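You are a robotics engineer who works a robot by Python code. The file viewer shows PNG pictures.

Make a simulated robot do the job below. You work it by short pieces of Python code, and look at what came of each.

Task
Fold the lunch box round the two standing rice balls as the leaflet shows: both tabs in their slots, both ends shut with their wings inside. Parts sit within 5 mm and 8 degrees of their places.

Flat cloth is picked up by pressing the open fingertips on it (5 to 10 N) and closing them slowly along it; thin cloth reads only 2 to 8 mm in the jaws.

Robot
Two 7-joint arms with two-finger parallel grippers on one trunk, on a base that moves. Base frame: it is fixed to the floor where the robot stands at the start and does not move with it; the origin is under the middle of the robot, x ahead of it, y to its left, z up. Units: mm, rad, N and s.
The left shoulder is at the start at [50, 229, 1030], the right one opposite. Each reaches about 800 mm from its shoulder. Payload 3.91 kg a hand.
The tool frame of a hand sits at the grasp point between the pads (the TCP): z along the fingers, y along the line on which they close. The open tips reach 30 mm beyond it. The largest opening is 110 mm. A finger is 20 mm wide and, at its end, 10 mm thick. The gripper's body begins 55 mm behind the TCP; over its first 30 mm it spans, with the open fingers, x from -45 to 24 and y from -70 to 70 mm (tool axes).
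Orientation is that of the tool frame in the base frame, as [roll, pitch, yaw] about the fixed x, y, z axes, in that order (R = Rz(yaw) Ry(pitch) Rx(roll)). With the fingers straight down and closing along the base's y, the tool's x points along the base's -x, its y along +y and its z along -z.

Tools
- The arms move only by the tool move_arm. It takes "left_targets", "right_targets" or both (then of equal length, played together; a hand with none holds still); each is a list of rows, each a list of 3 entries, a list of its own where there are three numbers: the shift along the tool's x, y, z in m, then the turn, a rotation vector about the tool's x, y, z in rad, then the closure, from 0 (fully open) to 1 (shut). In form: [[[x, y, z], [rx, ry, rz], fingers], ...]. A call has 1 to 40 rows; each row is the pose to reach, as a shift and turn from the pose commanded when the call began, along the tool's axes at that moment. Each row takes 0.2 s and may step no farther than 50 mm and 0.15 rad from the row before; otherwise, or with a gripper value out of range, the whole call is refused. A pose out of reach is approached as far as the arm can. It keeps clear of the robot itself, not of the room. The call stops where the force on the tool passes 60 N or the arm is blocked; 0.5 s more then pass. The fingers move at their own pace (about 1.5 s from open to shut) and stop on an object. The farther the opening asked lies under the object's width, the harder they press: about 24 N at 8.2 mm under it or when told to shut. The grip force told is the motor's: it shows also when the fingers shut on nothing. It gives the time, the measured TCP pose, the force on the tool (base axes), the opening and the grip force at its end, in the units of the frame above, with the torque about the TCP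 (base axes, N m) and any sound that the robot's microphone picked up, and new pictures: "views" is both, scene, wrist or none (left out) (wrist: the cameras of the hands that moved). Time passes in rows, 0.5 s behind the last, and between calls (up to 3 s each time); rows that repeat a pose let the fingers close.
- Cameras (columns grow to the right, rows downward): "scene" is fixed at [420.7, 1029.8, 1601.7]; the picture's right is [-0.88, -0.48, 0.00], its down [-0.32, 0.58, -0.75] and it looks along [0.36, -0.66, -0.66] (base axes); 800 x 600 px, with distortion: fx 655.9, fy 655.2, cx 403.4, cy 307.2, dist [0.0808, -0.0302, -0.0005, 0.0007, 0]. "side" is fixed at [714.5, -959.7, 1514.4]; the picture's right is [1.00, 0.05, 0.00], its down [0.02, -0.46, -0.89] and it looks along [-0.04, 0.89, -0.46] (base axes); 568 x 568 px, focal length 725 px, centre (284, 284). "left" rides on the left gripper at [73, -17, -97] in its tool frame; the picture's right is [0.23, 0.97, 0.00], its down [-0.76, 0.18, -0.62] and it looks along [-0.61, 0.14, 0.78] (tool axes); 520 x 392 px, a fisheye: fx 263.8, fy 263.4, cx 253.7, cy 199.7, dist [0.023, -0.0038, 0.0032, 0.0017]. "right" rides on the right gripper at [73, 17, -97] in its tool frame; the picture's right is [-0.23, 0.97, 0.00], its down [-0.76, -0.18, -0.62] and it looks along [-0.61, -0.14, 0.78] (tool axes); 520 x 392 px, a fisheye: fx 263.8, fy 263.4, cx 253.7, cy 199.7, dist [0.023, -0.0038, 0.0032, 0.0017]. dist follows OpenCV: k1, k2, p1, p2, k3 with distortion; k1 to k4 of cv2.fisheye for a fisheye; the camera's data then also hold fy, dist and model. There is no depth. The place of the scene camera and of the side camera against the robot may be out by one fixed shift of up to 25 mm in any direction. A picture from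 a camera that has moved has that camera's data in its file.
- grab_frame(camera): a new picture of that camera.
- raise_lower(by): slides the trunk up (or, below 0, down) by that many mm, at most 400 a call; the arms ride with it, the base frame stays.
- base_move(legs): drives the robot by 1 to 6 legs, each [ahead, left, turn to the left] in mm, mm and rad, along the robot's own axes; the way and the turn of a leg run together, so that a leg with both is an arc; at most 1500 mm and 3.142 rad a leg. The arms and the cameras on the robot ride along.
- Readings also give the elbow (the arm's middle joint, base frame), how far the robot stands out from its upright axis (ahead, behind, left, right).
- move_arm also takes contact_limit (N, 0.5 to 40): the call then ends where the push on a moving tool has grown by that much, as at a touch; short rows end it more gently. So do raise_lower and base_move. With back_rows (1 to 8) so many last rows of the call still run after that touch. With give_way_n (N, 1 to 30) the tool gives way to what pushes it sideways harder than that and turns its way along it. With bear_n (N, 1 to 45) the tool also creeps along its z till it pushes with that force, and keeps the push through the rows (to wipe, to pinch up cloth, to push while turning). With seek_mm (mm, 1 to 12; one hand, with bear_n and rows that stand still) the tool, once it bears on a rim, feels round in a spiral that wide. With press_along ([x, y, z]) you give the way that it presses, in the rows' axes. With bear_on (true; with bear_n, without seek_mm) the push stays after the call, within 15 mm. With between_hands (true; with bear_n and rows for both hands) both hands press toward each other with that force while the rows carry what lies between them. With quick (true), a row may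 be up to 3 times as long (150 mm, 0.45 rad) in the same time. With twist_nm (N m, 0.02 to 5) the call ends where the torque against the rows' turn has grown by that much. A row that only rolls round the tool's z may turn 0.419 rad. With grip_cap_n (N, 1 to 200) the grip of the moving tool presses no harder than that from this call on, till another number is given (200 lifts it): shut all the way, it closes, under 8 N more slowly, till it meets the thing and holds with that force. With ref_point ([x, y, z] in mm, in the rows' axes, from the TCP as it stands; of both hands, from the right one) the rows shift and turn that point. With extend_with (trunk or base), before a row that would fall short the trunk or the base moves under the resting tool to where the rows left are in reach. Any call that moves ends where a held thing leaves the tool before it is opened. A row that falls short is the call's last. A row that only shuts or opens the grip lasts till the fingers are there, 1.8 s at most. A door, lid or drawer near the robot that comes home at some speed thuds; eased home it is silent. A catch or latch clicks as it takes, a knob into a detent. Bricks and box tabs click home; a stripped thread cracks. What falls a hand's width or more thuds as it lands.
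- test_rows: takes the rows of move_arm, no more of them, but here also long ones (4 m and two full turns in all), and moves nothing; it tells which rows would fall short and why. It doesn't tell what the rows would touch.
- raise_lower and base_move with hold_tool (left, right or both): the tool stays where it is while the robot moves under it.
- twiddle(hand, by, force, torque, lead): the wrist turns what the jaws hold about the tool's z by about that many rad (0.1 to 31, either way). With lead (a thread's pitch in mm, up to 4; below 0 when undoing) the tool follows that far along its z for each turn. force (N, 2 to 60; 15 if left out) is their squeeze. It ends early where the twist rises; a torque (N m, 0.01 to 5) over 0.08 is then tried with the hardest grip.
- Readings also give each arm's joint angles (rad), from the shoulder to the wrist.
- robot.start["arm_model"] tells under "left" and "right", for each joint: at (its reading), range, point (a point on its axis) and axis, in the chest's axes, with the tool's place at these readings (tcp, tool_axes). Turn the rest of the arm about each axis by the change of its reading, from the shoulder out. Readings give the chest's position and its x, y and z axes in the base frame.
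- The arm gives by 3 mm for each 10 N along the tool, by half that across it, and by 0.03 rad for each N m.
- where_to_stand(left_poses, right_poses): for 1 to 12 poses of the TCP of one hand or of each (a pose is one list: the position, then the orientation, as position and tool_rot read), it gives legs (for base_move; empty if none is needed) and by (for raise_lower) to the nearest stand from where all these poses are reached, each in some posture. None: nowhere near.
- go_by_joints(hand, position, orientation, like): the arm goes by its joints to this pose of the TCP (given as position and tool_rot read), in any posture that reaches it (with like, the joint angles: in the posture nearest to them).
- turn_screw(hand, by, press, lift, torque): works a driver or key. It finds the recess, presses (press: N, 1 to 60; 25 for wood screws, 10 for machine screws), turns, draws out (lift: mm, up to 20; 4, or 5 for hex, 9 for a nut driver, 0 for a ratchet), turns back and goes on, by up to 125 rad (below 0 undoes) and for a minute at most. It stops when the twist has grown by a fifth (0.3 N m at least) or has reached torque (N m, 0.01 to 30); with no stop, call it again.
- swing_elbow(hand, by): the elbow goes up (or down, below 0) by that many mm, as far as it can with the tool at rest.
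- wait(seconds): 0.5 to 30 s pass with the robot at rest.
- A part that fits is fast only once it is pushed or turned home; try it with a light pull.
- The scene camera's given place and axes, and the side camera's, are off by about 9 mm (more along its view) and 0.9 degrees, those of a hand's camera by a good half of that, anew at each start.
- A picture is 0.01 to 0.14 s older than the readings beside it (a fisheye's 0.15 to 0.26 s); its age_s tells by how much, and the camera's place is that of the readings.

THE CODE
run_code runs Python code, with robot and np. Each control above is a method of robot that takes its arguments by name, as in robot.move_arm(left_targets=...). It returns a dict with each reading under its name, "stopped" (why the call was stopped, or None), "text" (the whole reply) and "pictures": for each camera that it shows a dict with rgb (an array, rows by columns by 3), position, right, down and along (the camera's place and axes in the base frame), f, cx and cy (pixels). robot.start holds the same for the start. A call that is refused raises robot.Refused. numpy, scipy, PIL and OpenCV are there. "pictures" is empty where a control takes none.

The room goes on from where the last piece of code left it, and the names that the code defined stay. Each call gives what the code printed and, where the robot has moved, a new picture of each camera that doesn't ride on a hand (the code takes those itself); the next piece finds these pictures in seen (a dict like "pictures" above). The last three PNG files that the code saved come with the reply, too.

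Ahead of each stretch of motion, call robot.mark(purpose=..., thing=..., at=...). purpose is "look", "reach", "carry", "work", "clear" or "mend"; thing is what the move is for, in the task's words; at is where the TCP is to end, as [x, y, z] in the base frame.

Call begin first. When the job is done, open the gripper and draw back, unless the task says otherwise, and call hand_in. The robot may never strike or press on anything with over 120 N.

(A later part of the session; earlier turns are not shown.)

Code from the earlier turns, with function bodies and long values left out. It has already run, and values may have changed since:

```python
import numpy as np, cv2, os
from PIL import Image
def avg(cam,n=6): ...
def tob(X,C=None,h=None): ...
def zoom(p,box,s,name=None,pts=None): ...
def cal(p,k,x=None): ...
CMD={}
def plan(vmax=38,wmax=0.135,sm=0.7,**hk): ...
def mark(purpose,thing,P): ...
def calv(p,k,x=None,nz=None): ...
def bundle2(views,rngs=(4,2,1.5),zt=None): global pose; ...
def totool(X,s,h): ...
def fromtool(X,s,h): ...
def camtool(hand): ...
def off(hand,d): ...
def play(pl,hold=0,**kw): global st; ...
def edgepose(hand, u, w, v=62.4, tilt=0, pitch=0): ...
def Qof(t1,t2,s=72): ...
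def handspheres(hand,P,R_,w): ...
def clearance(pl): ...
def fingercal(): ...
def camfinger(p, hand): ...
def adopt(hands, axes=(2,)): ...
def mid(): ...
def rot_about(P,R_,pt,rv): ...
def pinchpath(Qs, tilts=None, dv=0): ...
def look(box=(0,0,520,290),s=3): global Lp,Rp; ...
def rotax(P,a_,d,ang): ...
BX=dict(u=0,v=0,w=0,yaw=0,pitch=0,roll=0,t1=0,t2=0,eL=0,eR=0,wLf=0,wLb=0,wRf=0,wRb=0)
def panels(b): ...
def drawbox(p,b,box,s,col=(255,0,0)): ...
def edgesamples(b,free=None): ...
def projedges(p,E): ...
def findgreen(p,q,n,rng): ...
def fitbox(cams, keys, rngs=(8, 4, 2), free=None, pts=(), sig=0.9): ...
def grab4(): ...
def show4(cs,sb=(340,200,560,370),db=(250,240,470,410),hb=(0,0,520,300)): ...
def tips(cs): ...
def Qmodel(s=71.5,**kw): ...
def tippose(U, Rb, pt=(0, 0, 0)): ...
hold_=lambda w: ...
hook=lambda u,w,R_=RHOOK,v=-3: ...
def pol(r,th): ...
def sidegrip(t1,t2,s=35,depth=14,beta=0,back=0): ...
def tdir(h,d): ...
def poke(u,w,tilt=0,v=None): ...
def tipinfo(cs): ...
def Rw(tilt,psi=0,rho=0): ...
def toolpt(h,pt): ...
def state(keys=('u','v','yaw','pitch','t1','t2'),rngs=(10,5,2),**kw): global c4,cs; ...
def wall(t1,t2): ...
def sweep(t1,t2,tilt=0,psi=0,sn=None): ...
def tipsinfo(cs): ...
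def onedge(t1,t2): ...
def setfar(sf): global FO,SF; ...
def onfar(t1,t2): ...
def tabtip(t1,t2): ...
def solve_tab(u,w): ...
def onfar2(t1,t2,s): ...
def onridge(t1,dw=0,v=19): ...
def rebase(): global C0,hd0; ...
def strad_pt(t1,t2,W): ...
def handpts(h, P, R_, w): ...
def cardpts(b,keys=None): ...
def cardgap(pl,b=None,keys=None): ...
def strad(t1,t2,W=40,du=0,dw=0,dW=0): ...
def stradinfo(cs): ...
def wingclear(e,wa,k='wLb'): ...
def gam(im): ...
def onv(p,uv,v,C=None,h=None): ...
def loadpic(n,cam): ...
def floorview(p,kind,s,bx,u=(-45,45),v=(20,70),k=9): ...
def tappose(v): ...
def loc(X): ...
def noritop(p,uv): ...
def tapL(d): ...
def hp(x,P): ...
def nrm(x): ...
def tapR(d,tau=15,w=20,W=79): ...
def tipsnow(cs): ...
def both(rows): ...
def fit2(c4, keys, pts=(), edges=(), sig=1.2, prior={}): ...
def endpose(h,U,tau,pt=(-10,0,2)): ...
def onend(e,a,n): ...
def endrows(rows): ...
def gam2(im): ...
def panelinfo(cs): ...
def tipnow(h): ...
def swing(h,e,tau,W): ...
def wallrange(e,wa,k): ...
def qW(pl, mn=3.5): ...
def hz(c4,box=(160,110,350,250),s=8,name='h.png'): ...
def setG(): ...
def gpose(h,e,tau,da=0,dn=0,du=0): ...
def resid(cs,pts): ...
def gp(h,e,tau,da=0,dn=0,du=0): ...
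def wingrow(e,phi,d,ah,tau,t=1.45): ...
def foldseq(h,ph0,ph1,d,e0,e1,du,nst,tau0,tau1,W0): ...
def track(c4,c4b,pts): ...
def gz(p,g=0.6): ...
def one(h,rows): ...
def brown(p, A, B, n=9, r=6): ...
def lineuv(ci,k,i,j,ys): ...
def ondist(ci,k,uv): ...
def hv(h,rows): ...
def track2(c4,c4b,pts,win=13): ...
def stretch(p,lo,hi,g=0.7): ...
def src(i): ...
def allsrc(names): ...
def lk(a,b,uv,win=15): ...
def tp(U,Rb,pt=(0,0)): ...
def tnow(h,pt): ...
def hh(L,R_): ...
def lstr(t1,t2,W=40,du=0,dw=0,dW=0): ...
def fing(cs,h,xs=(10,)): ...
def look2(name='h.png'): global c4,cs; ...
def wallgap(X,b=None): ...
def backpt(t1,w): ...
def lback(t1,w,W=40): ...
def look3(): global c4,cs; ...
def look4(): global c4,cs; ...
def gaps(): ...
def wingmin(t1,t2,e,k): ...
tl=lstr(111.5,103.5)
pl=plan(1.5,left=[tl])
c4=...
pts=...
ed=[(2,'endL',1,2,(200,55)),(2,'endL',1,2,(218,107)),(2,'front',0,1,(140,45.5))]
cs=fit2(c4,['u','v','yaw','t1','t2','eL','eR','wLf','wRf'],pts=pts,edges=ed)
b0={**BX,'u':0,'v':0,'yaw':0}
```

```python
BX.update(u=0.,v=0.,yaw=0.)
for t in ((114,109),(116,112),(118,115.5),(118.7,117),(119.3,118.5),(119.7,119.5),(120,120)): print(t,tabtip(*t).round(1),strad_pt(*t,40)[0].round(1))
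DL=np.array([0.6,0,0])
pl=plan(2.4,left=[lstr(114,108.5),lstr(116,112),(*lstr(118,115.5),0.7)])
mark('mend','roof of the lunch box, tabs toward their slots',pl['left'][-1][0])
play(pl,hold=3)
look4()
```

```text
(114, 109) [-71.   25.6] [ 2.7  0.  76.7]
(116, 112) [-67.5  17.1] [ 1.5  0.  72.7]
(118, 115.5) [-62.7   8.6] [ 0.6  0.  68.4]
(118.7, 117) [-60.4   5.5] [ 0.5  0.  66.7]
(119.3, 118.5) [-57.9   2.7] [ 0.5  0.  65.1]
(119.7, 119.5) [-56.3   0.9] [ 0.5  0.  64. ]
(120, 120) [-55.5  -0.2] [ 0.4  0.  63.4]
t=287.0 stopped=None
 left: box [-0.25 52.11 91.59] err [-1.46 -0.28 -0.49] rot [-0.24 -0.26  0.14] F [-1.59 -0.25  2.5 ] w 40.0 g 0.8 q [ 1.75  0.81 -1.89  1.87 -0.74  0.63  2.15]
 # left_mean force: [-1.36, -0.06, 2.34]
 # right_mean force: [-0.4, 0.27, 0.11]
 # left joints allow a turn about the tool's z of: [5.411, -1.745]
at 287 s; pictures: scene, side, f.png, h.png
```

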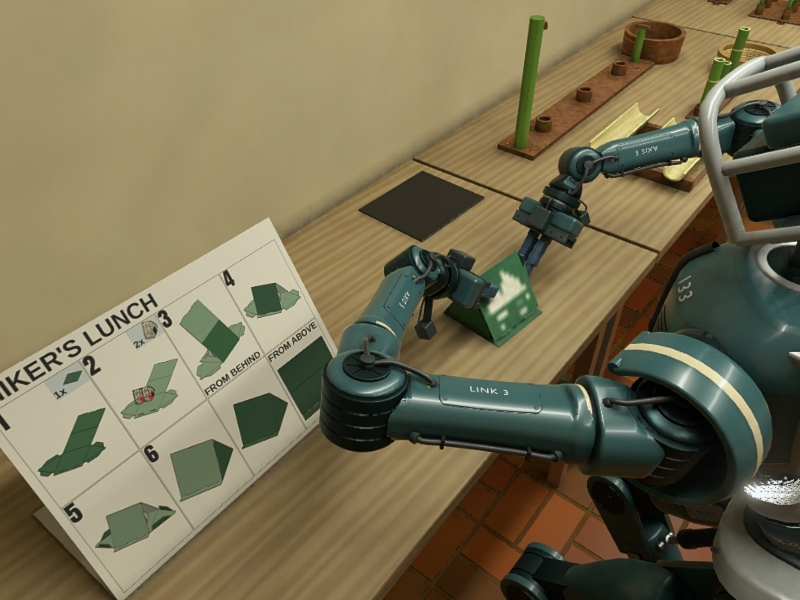

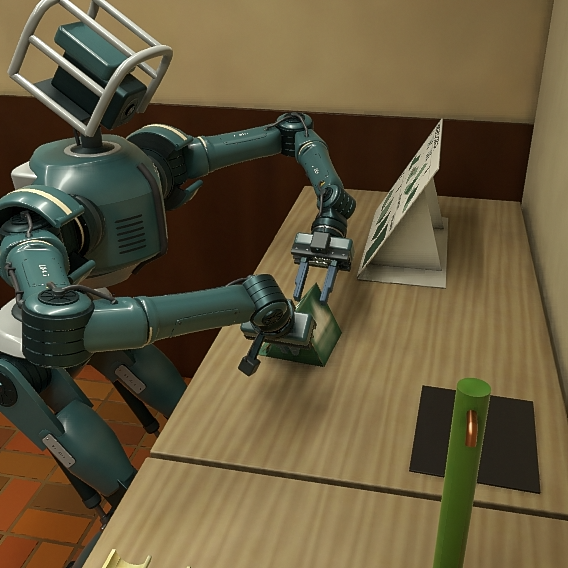

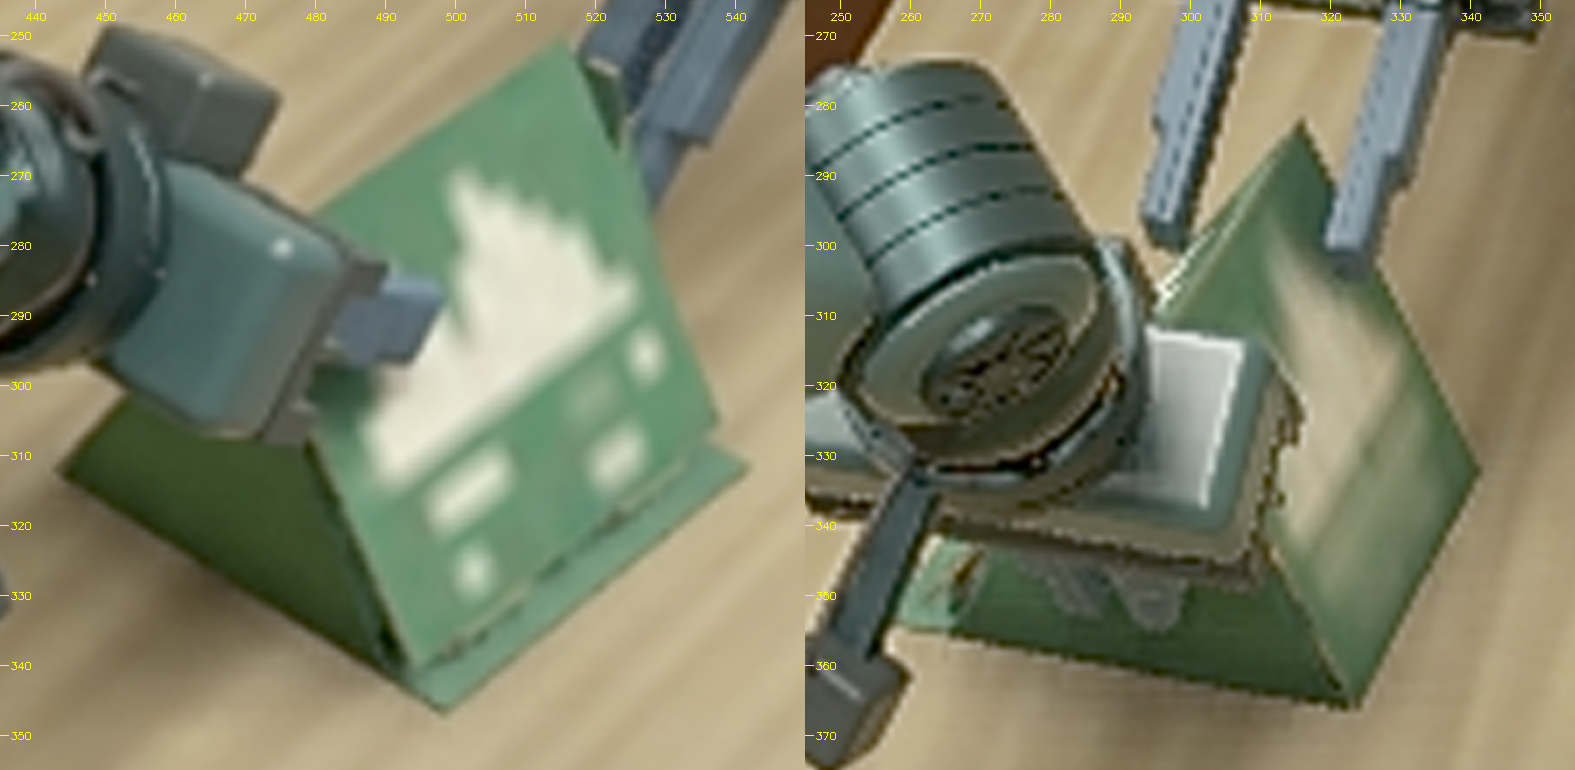

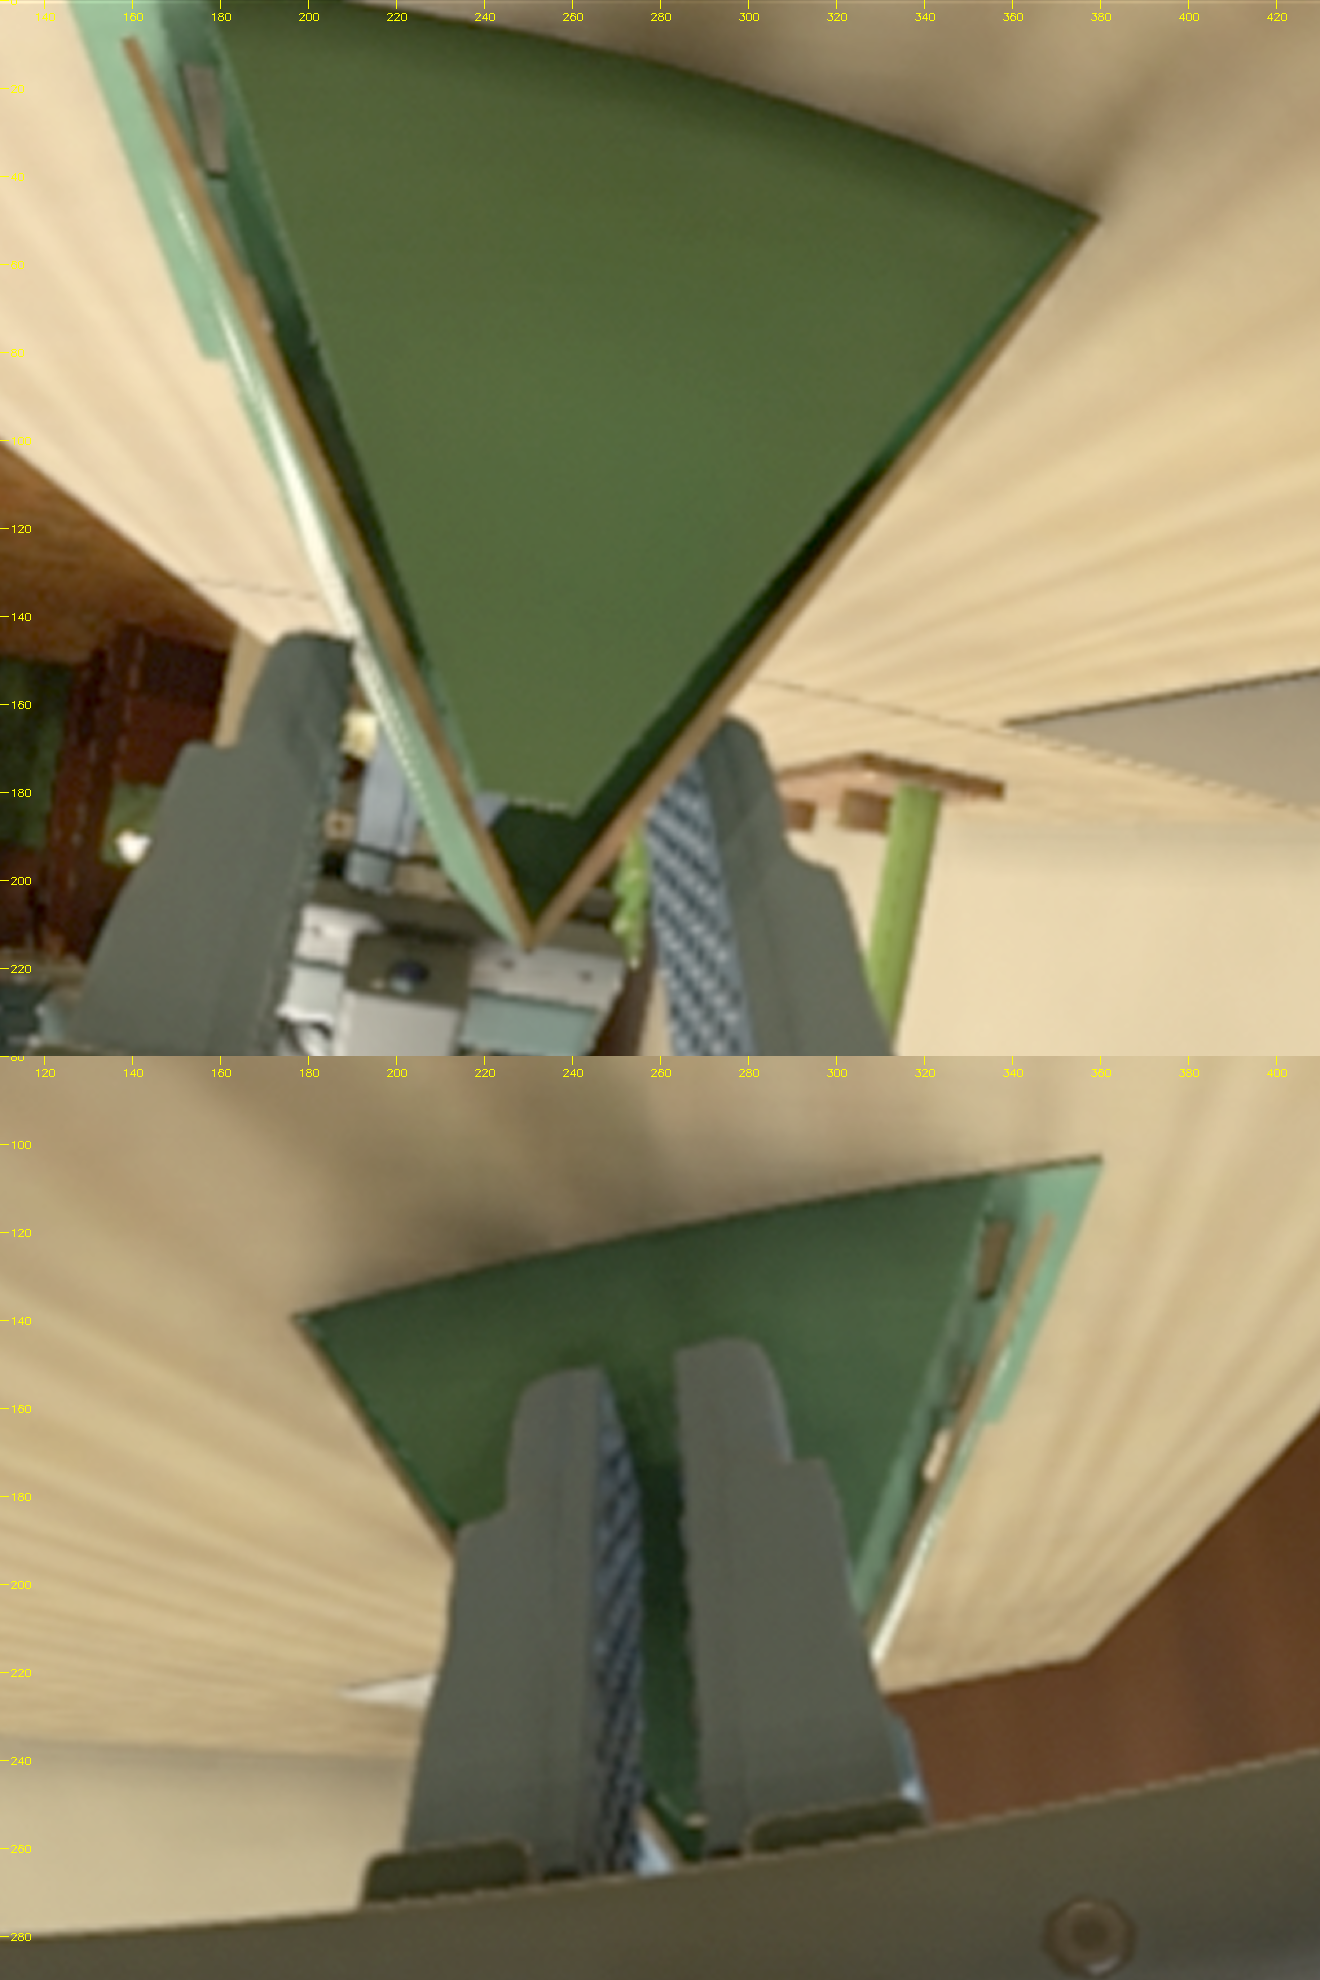

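```python
BX.update(t1=118,t2=116.5,wLf=80,wRf=82,wLb=85,wRb=88)
pts=[(0,'base',0,(498.2,346.6)),(0,'base',1,(442.9,311.9)),(0,'base',3,(541.9,311.7)),(0,'front',1,(494,340.3)),(0,'front',10,(537.6,305.5)),(0,'back',2,(515,250.3)),(0,'endR',3,(522.8,256)),
 (1,'base',1,(341.6,332.1)),(1,'base',2,(323.3,366)),(1,'back',1,(315.8,282.3)),
 (2,'base',1,(379.6,49)),(2,'back',1,(250.3,214)),(2,'front',1,(159,8.5)),(2,'endL',4,(261,184.5)),(2,'endL',3,(238.5,179.5)),(2,'slotL',0,(170.5,14)),(2,'slotL',3,(177,39.5)),(2,'base',3,(175.7,81.3)),
 (3,'base',2,(176.3,139.5)),(3,'base',3,(360.5,103)),(3,'front',10,(348.5,116)),(3,'base',0,(337,163))]
ed=[(2,'endL',1,2,(200,74)),(2,'endL',1,2,(220,131)),(2,'endL',5,6,(300,134.5)),(2,'front',0,1,(205,108))]
cs=fit2(c4,['u','v','yaw','t1','t2','eL','eR'],pts=pts,edges=ed); resid(cs,pts)
fing(cs,'left'); gaps(); print(strad_pt(BX['t1'],BX['t2'],40))
Image.fromarray(np.hstack([zoom(gz(cs[2],0.6),(140,0,220,100),8),zoom(gz(cs[3],0.6),(300,95,380,195),8)])).save('h.png')
```

```text
rms 0.48 {'u': (-0.3, 0.4), 'v': (-0.1, 0.5), 'yaw': (0.1, 0.2), 't1': (117.9, 0.1), 't2': (117.0, 0.2), 'eL': (89.4, 1.8), 'eR': (81.3, 1.1)} [-0.28  0.6   1.95  0.34  0.51  0.02]
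[(0, 'base', 0, [0.1, 0.6]), (0, 'base', 1, [-0.4, 0.4]), (0, 'base', 3, [0.4, 0.1]), (0, 'front', 1, [-0.3, 0.4]), (0, 'front', 10, [0.3, 0.1]), (0, 'back', 2, [0.0, -0.1]), (0, 'endR', 3, [-0.1, -0.3]), (1, 'base', 1, [-0.2, 0.2]), (1, 'base', 2, [0.3, 0.5]), (1, 'back', 1, [0.6, 0.1]), (2, 'base', 1, [-0.7, 0.5]), (2, 'back', 1, [1.7, -0.1]), (2, 'front', 1, [-0.0, -0.4]), (2, 'endL', 4, [-0.3, -0.4]), (2, 'endL', 3, [-1.4, 0.3]), (2, 'slotL', 0, [-0.7, -0.1]), (2, 'slotL', 3, [-0.3, 0.6]), (2, 'base', 3, [0.7, -0.3]), (3, 'base', 2, [-0.1, 0.1]), (3, 'base', 3, [0.1, 0.3]), (3, 'front', 10, [-0.2, -0.1]), (3, 'base', 0, [0.4, -0.3])]
left 10 cam [-19.1  33.7  68.4] read [-19.7  33.7  67.9] cmd [-18.4  34.2  68.4]
left 10 cam [20.9 33.5 68.7] read [20.3 33.8 68. ] cmd [21.6 34.1 68.4]
ridge [ 3.87 62.4  98.45] foot [-59.14  62.4    8.65] tab [-60.28  43.5    7.01] endL tip [-5.1  63.31 85.25]
gap endL [ 7.59  0.92 -0.51] wing [ 6.84  2.81 -1.25  0.17]
(array([ 0.86, -0.15, 67.42]), np.float64(35.52668216006108), np.float64(38.434824834750685))
at 287 s; pictures: h.png
```

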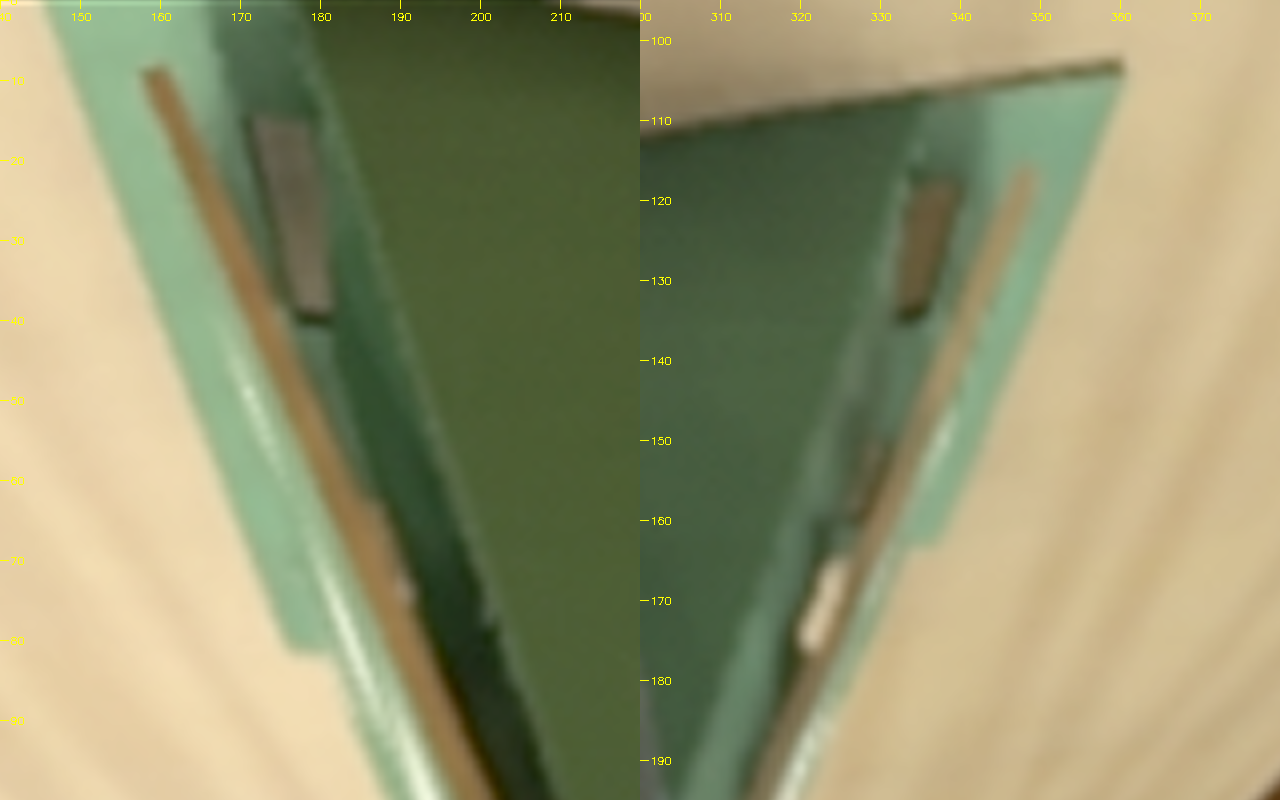

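```python
BX.update(u=-0.2,v=0.,yaw=0.)
DL=np.array([0.4,0,0.8])
pl=plan(1.0,left=[lstr(119.2,118.4),lstr(119.8,119.6),(*lstr(120,120,dw=-1.6),0.7)])
print([np.round(tob(x[0]+x[1]@[10,0,30])[[0,2]]+[0,2],1).tolist() for x in pl['left']])
mark('mend','tabs into their slots',pl['left'][-1][0])
play(pl,hold=3)
look4()
Image.fromarray(np.hstack([zoom(gz(cs[2],0.6),(140,0,220,100),8),zoom(gz(cs[3],0.6),(300,95,380,195),8)])).save('a.png')
```

```text
[[1.2, 68.1], [1.0, 67.5], [0.8, 66.6], [0.7, 65.7], [0.6, 64.9], [0.6, 64.2], [0.6, 63.5], [0.6, 62.9], [0.6, 62.6], [0.6, 62.6]]
t=289.7 stopped=None
 left: box [-1.13 50.82 88.49] err [-1.73 -1.57  2.17] rot [-0.41 -0.55  0.3 ] F [-0.99 -0.91  5.7 ] w 40.1 g 1.8 q [ 1.74  0.81 -1.89  1.87 -0.74  0.62  2.14]
 # left_mean force: [-0.99, 0.48, 6.71]
 # right_mean force: [-0.13, -0.09, -0.24]
 # left joints allow a turn about the tool's z of: [5.411, -1.745]
 # heard: click, click
at 290 s; pictures: scene, side, f.png, h.png, a.png
```

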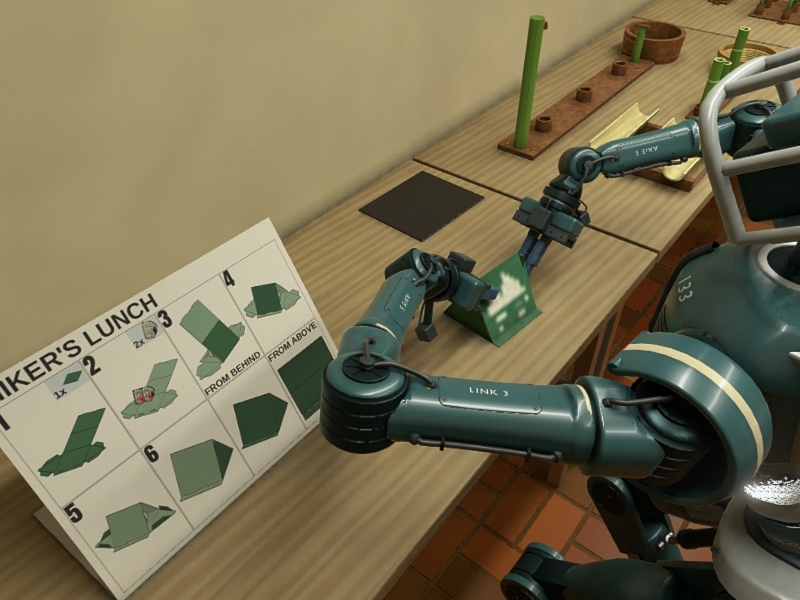

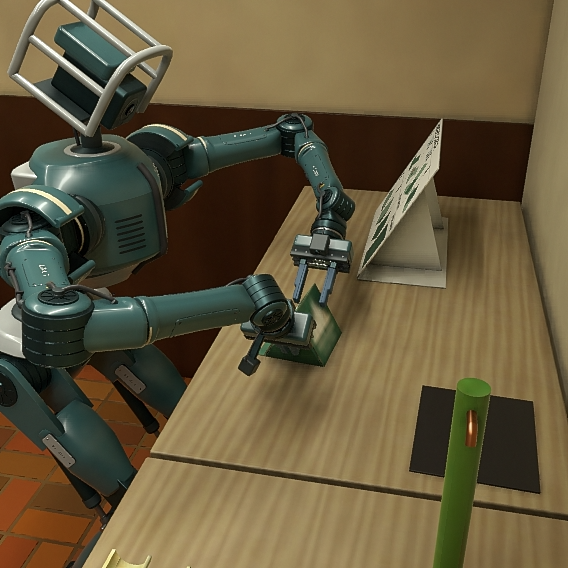

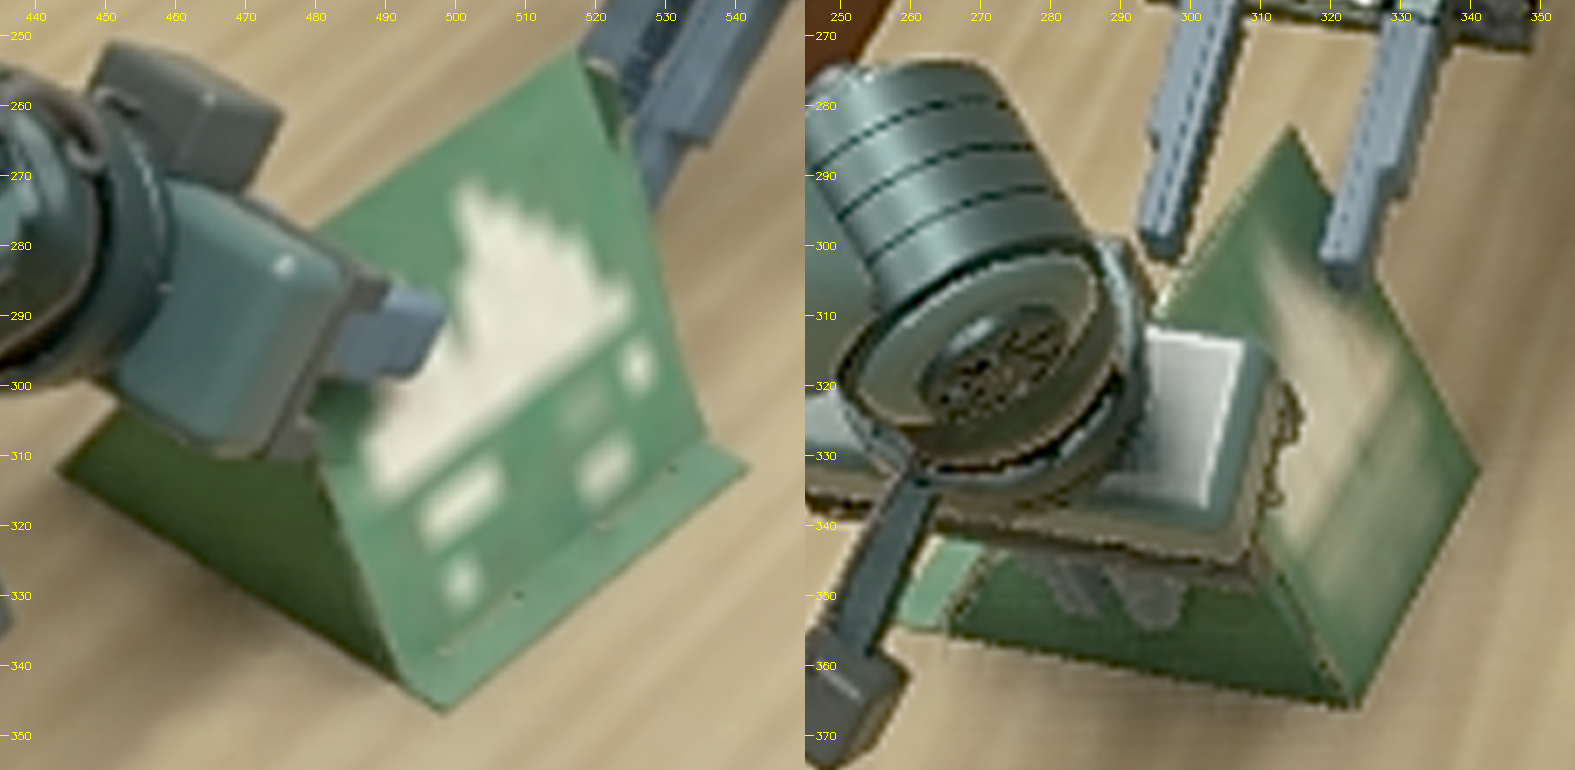

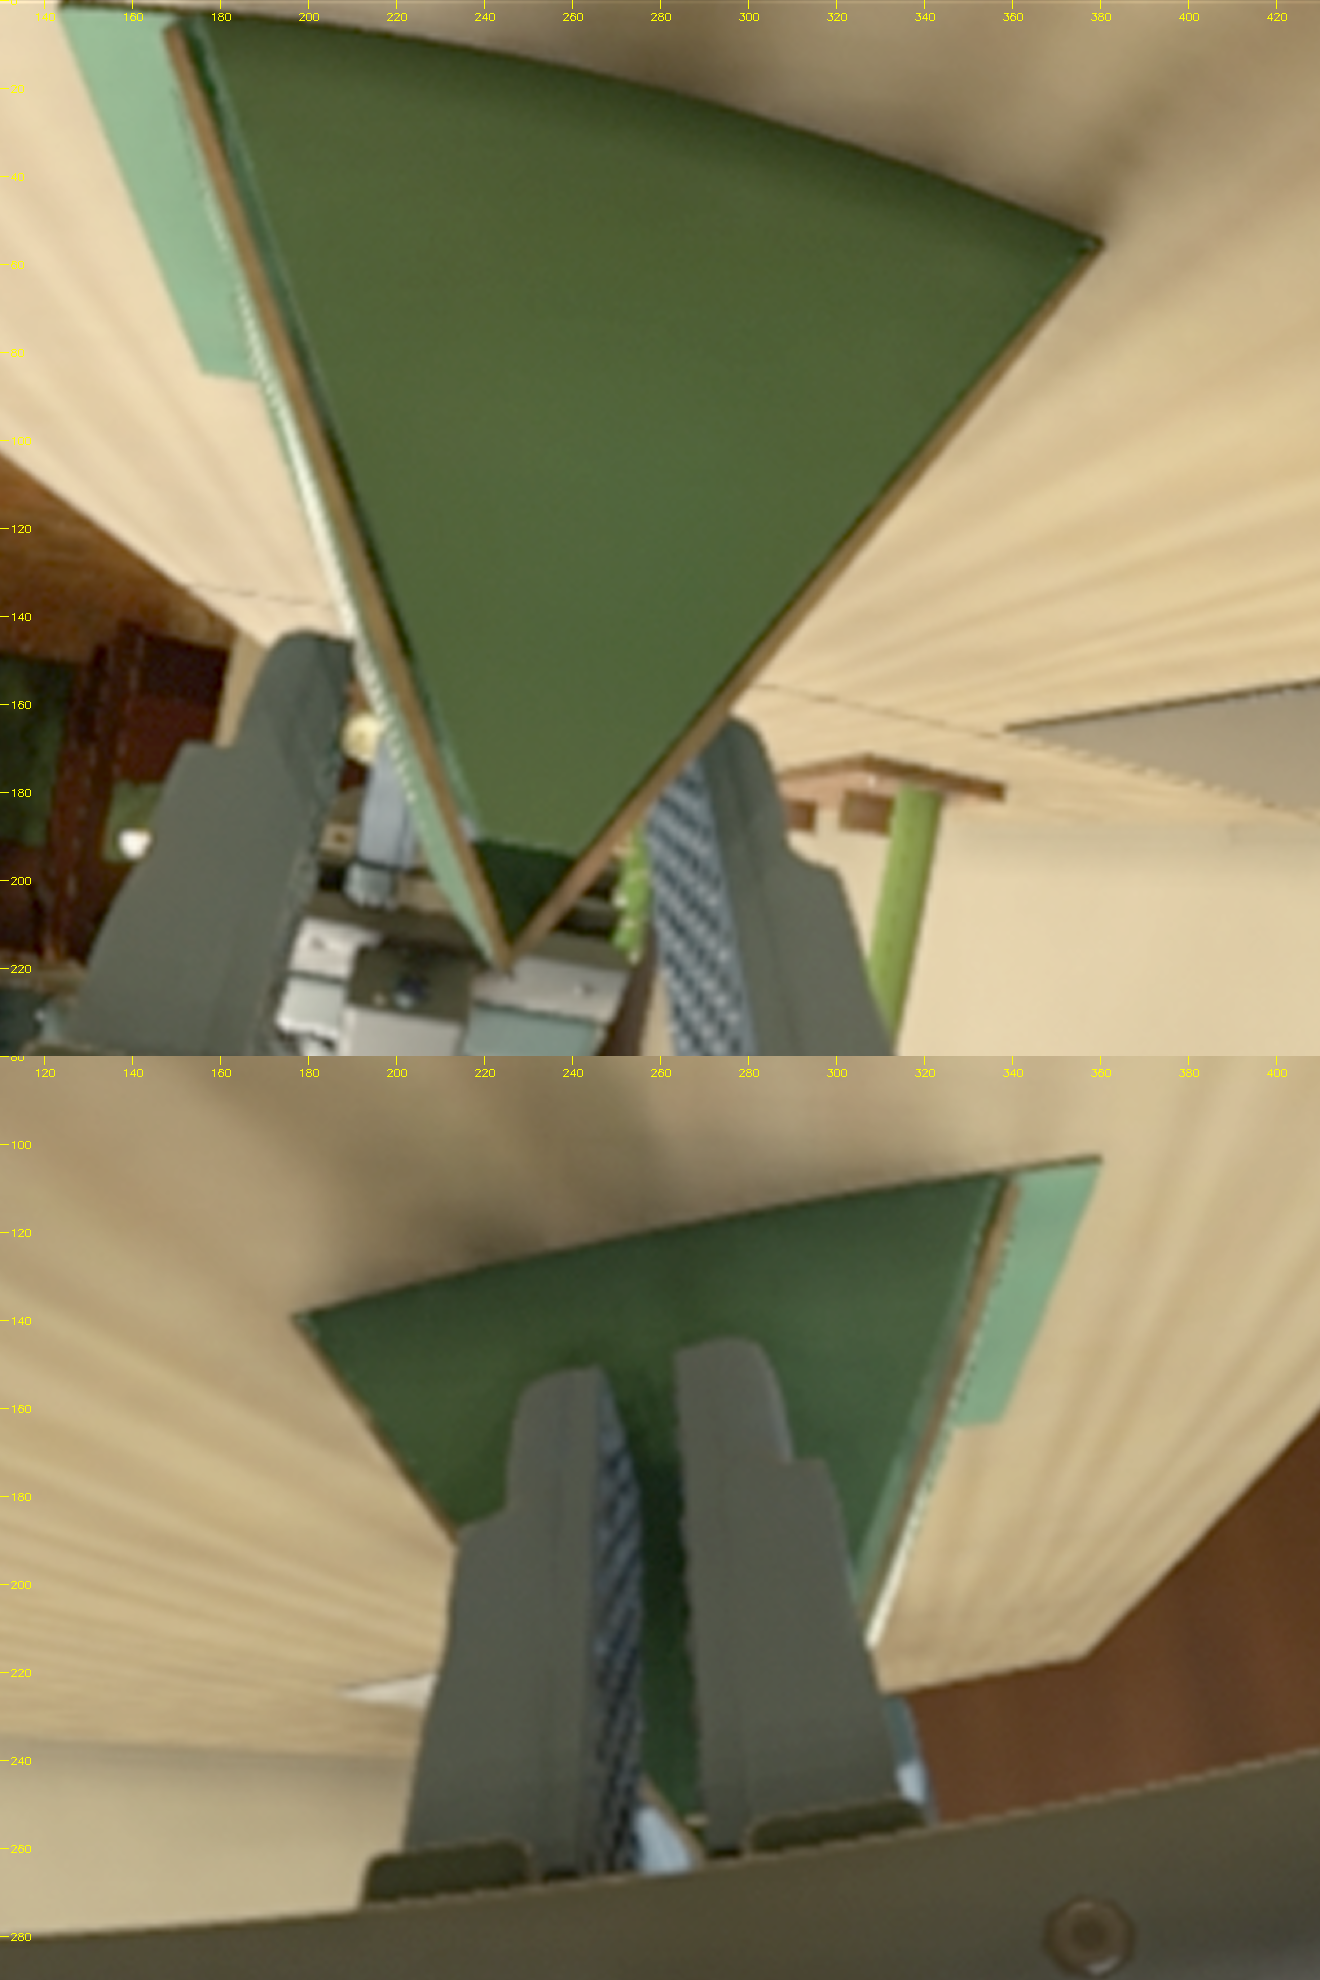

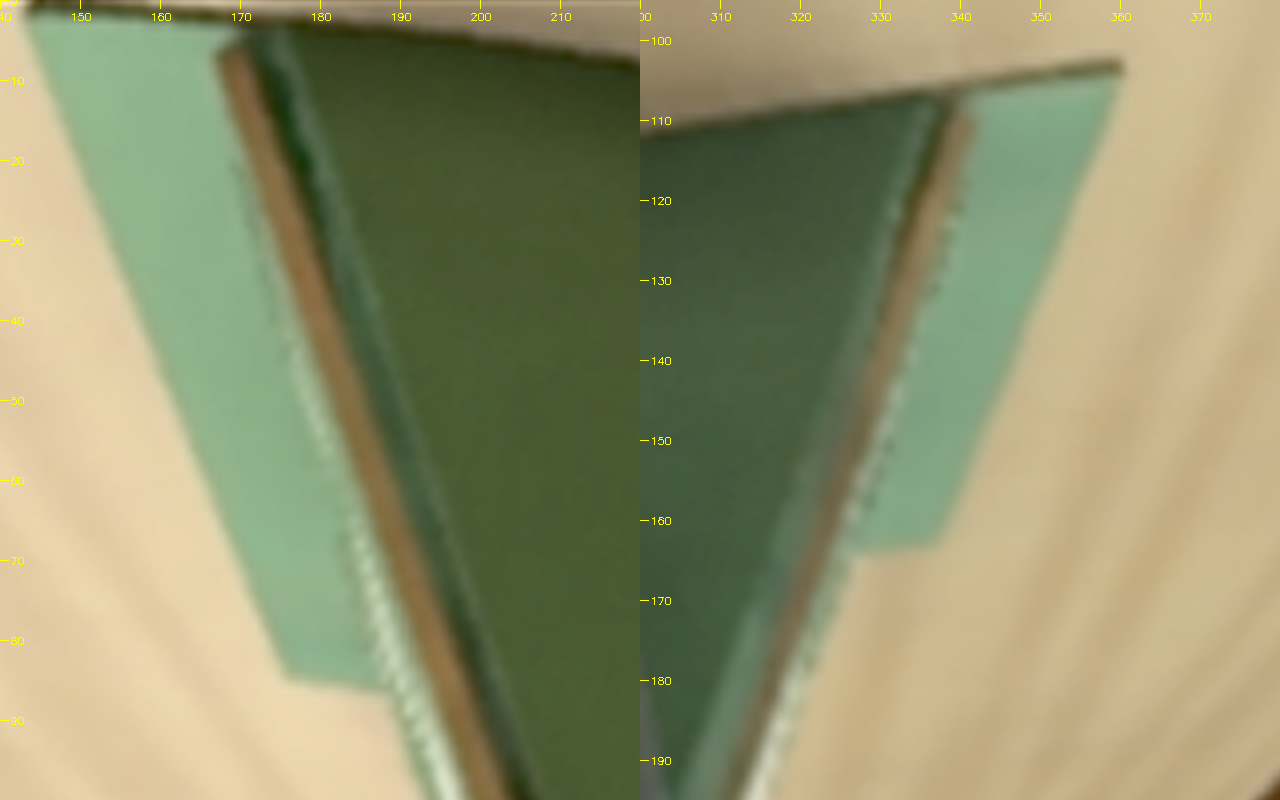

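```python
BX.update(t1=120,t2=120)
t=tipnow('right'); print(t)
pl=plan(1.6,right=[(*endpose('right',(0.3,64.4,42.6),40),8)])
mark('work','the right end of the lunch box',pl['right'][-1][0])
play(pl,hold=3)
look4()
pts=[(0,'base',0,(498.2,346.6)),(0,'base',1,(442.9,311.9)),(0,'base',3,(541.9,311.7)),(1,'base',1,(341.6,332.1)),(1,'base',2,(323.3,366))]
cs=fit2(c4,['u','v','yaw'],pts=pts); BX.update(eR=90); panelinfo(cs)
```

```text
[ 0.   71.22 41.92]
t=291.8 stopped=None
 right: box [ -1.58 -90.3   56.89] err [-1.88  1.04 -0.27] rot [ 0.31 -0.22 -0.15] F [ 0.66 -1.58  0.2 ] w 7.6 g 0.2 q [ 1.66  0.89 -1.79  1.87 -1.06  0.86  2.32]
 # left_mean force: [-0.61, -0.13, 6.15]
 # right_mean force: [-0.2, -0.14, 0.0]
 # right joints allow a turn about the tool's z of: [1.222, -5.411]
rms 0.2 {'u': (-0.1, 0.5), 'v': (-0.4, 0.8), 'yaw': (-0.1, 0.4)} [0. 0. 0. 0. 0. 0.]
left cam [-0.73 23.48 80.58] a 79.4 n 39.8
left read [-0.97 21.11 81.13] a 79.9 n 42.1
left cmd [ 0.66 22.68 78.77] a 77.6 n 40.6
right cam [  1.14 -64.07  41.99] a 41.2 n -1.7
right read [ -1.2  -62.86  42.44] a 41.7 n -0.5
right cmd [  0.55 -63.97  42.6 ] a 41.9 n -1.6
at 292 s; pictures: scene, side, f.png, h.png
```

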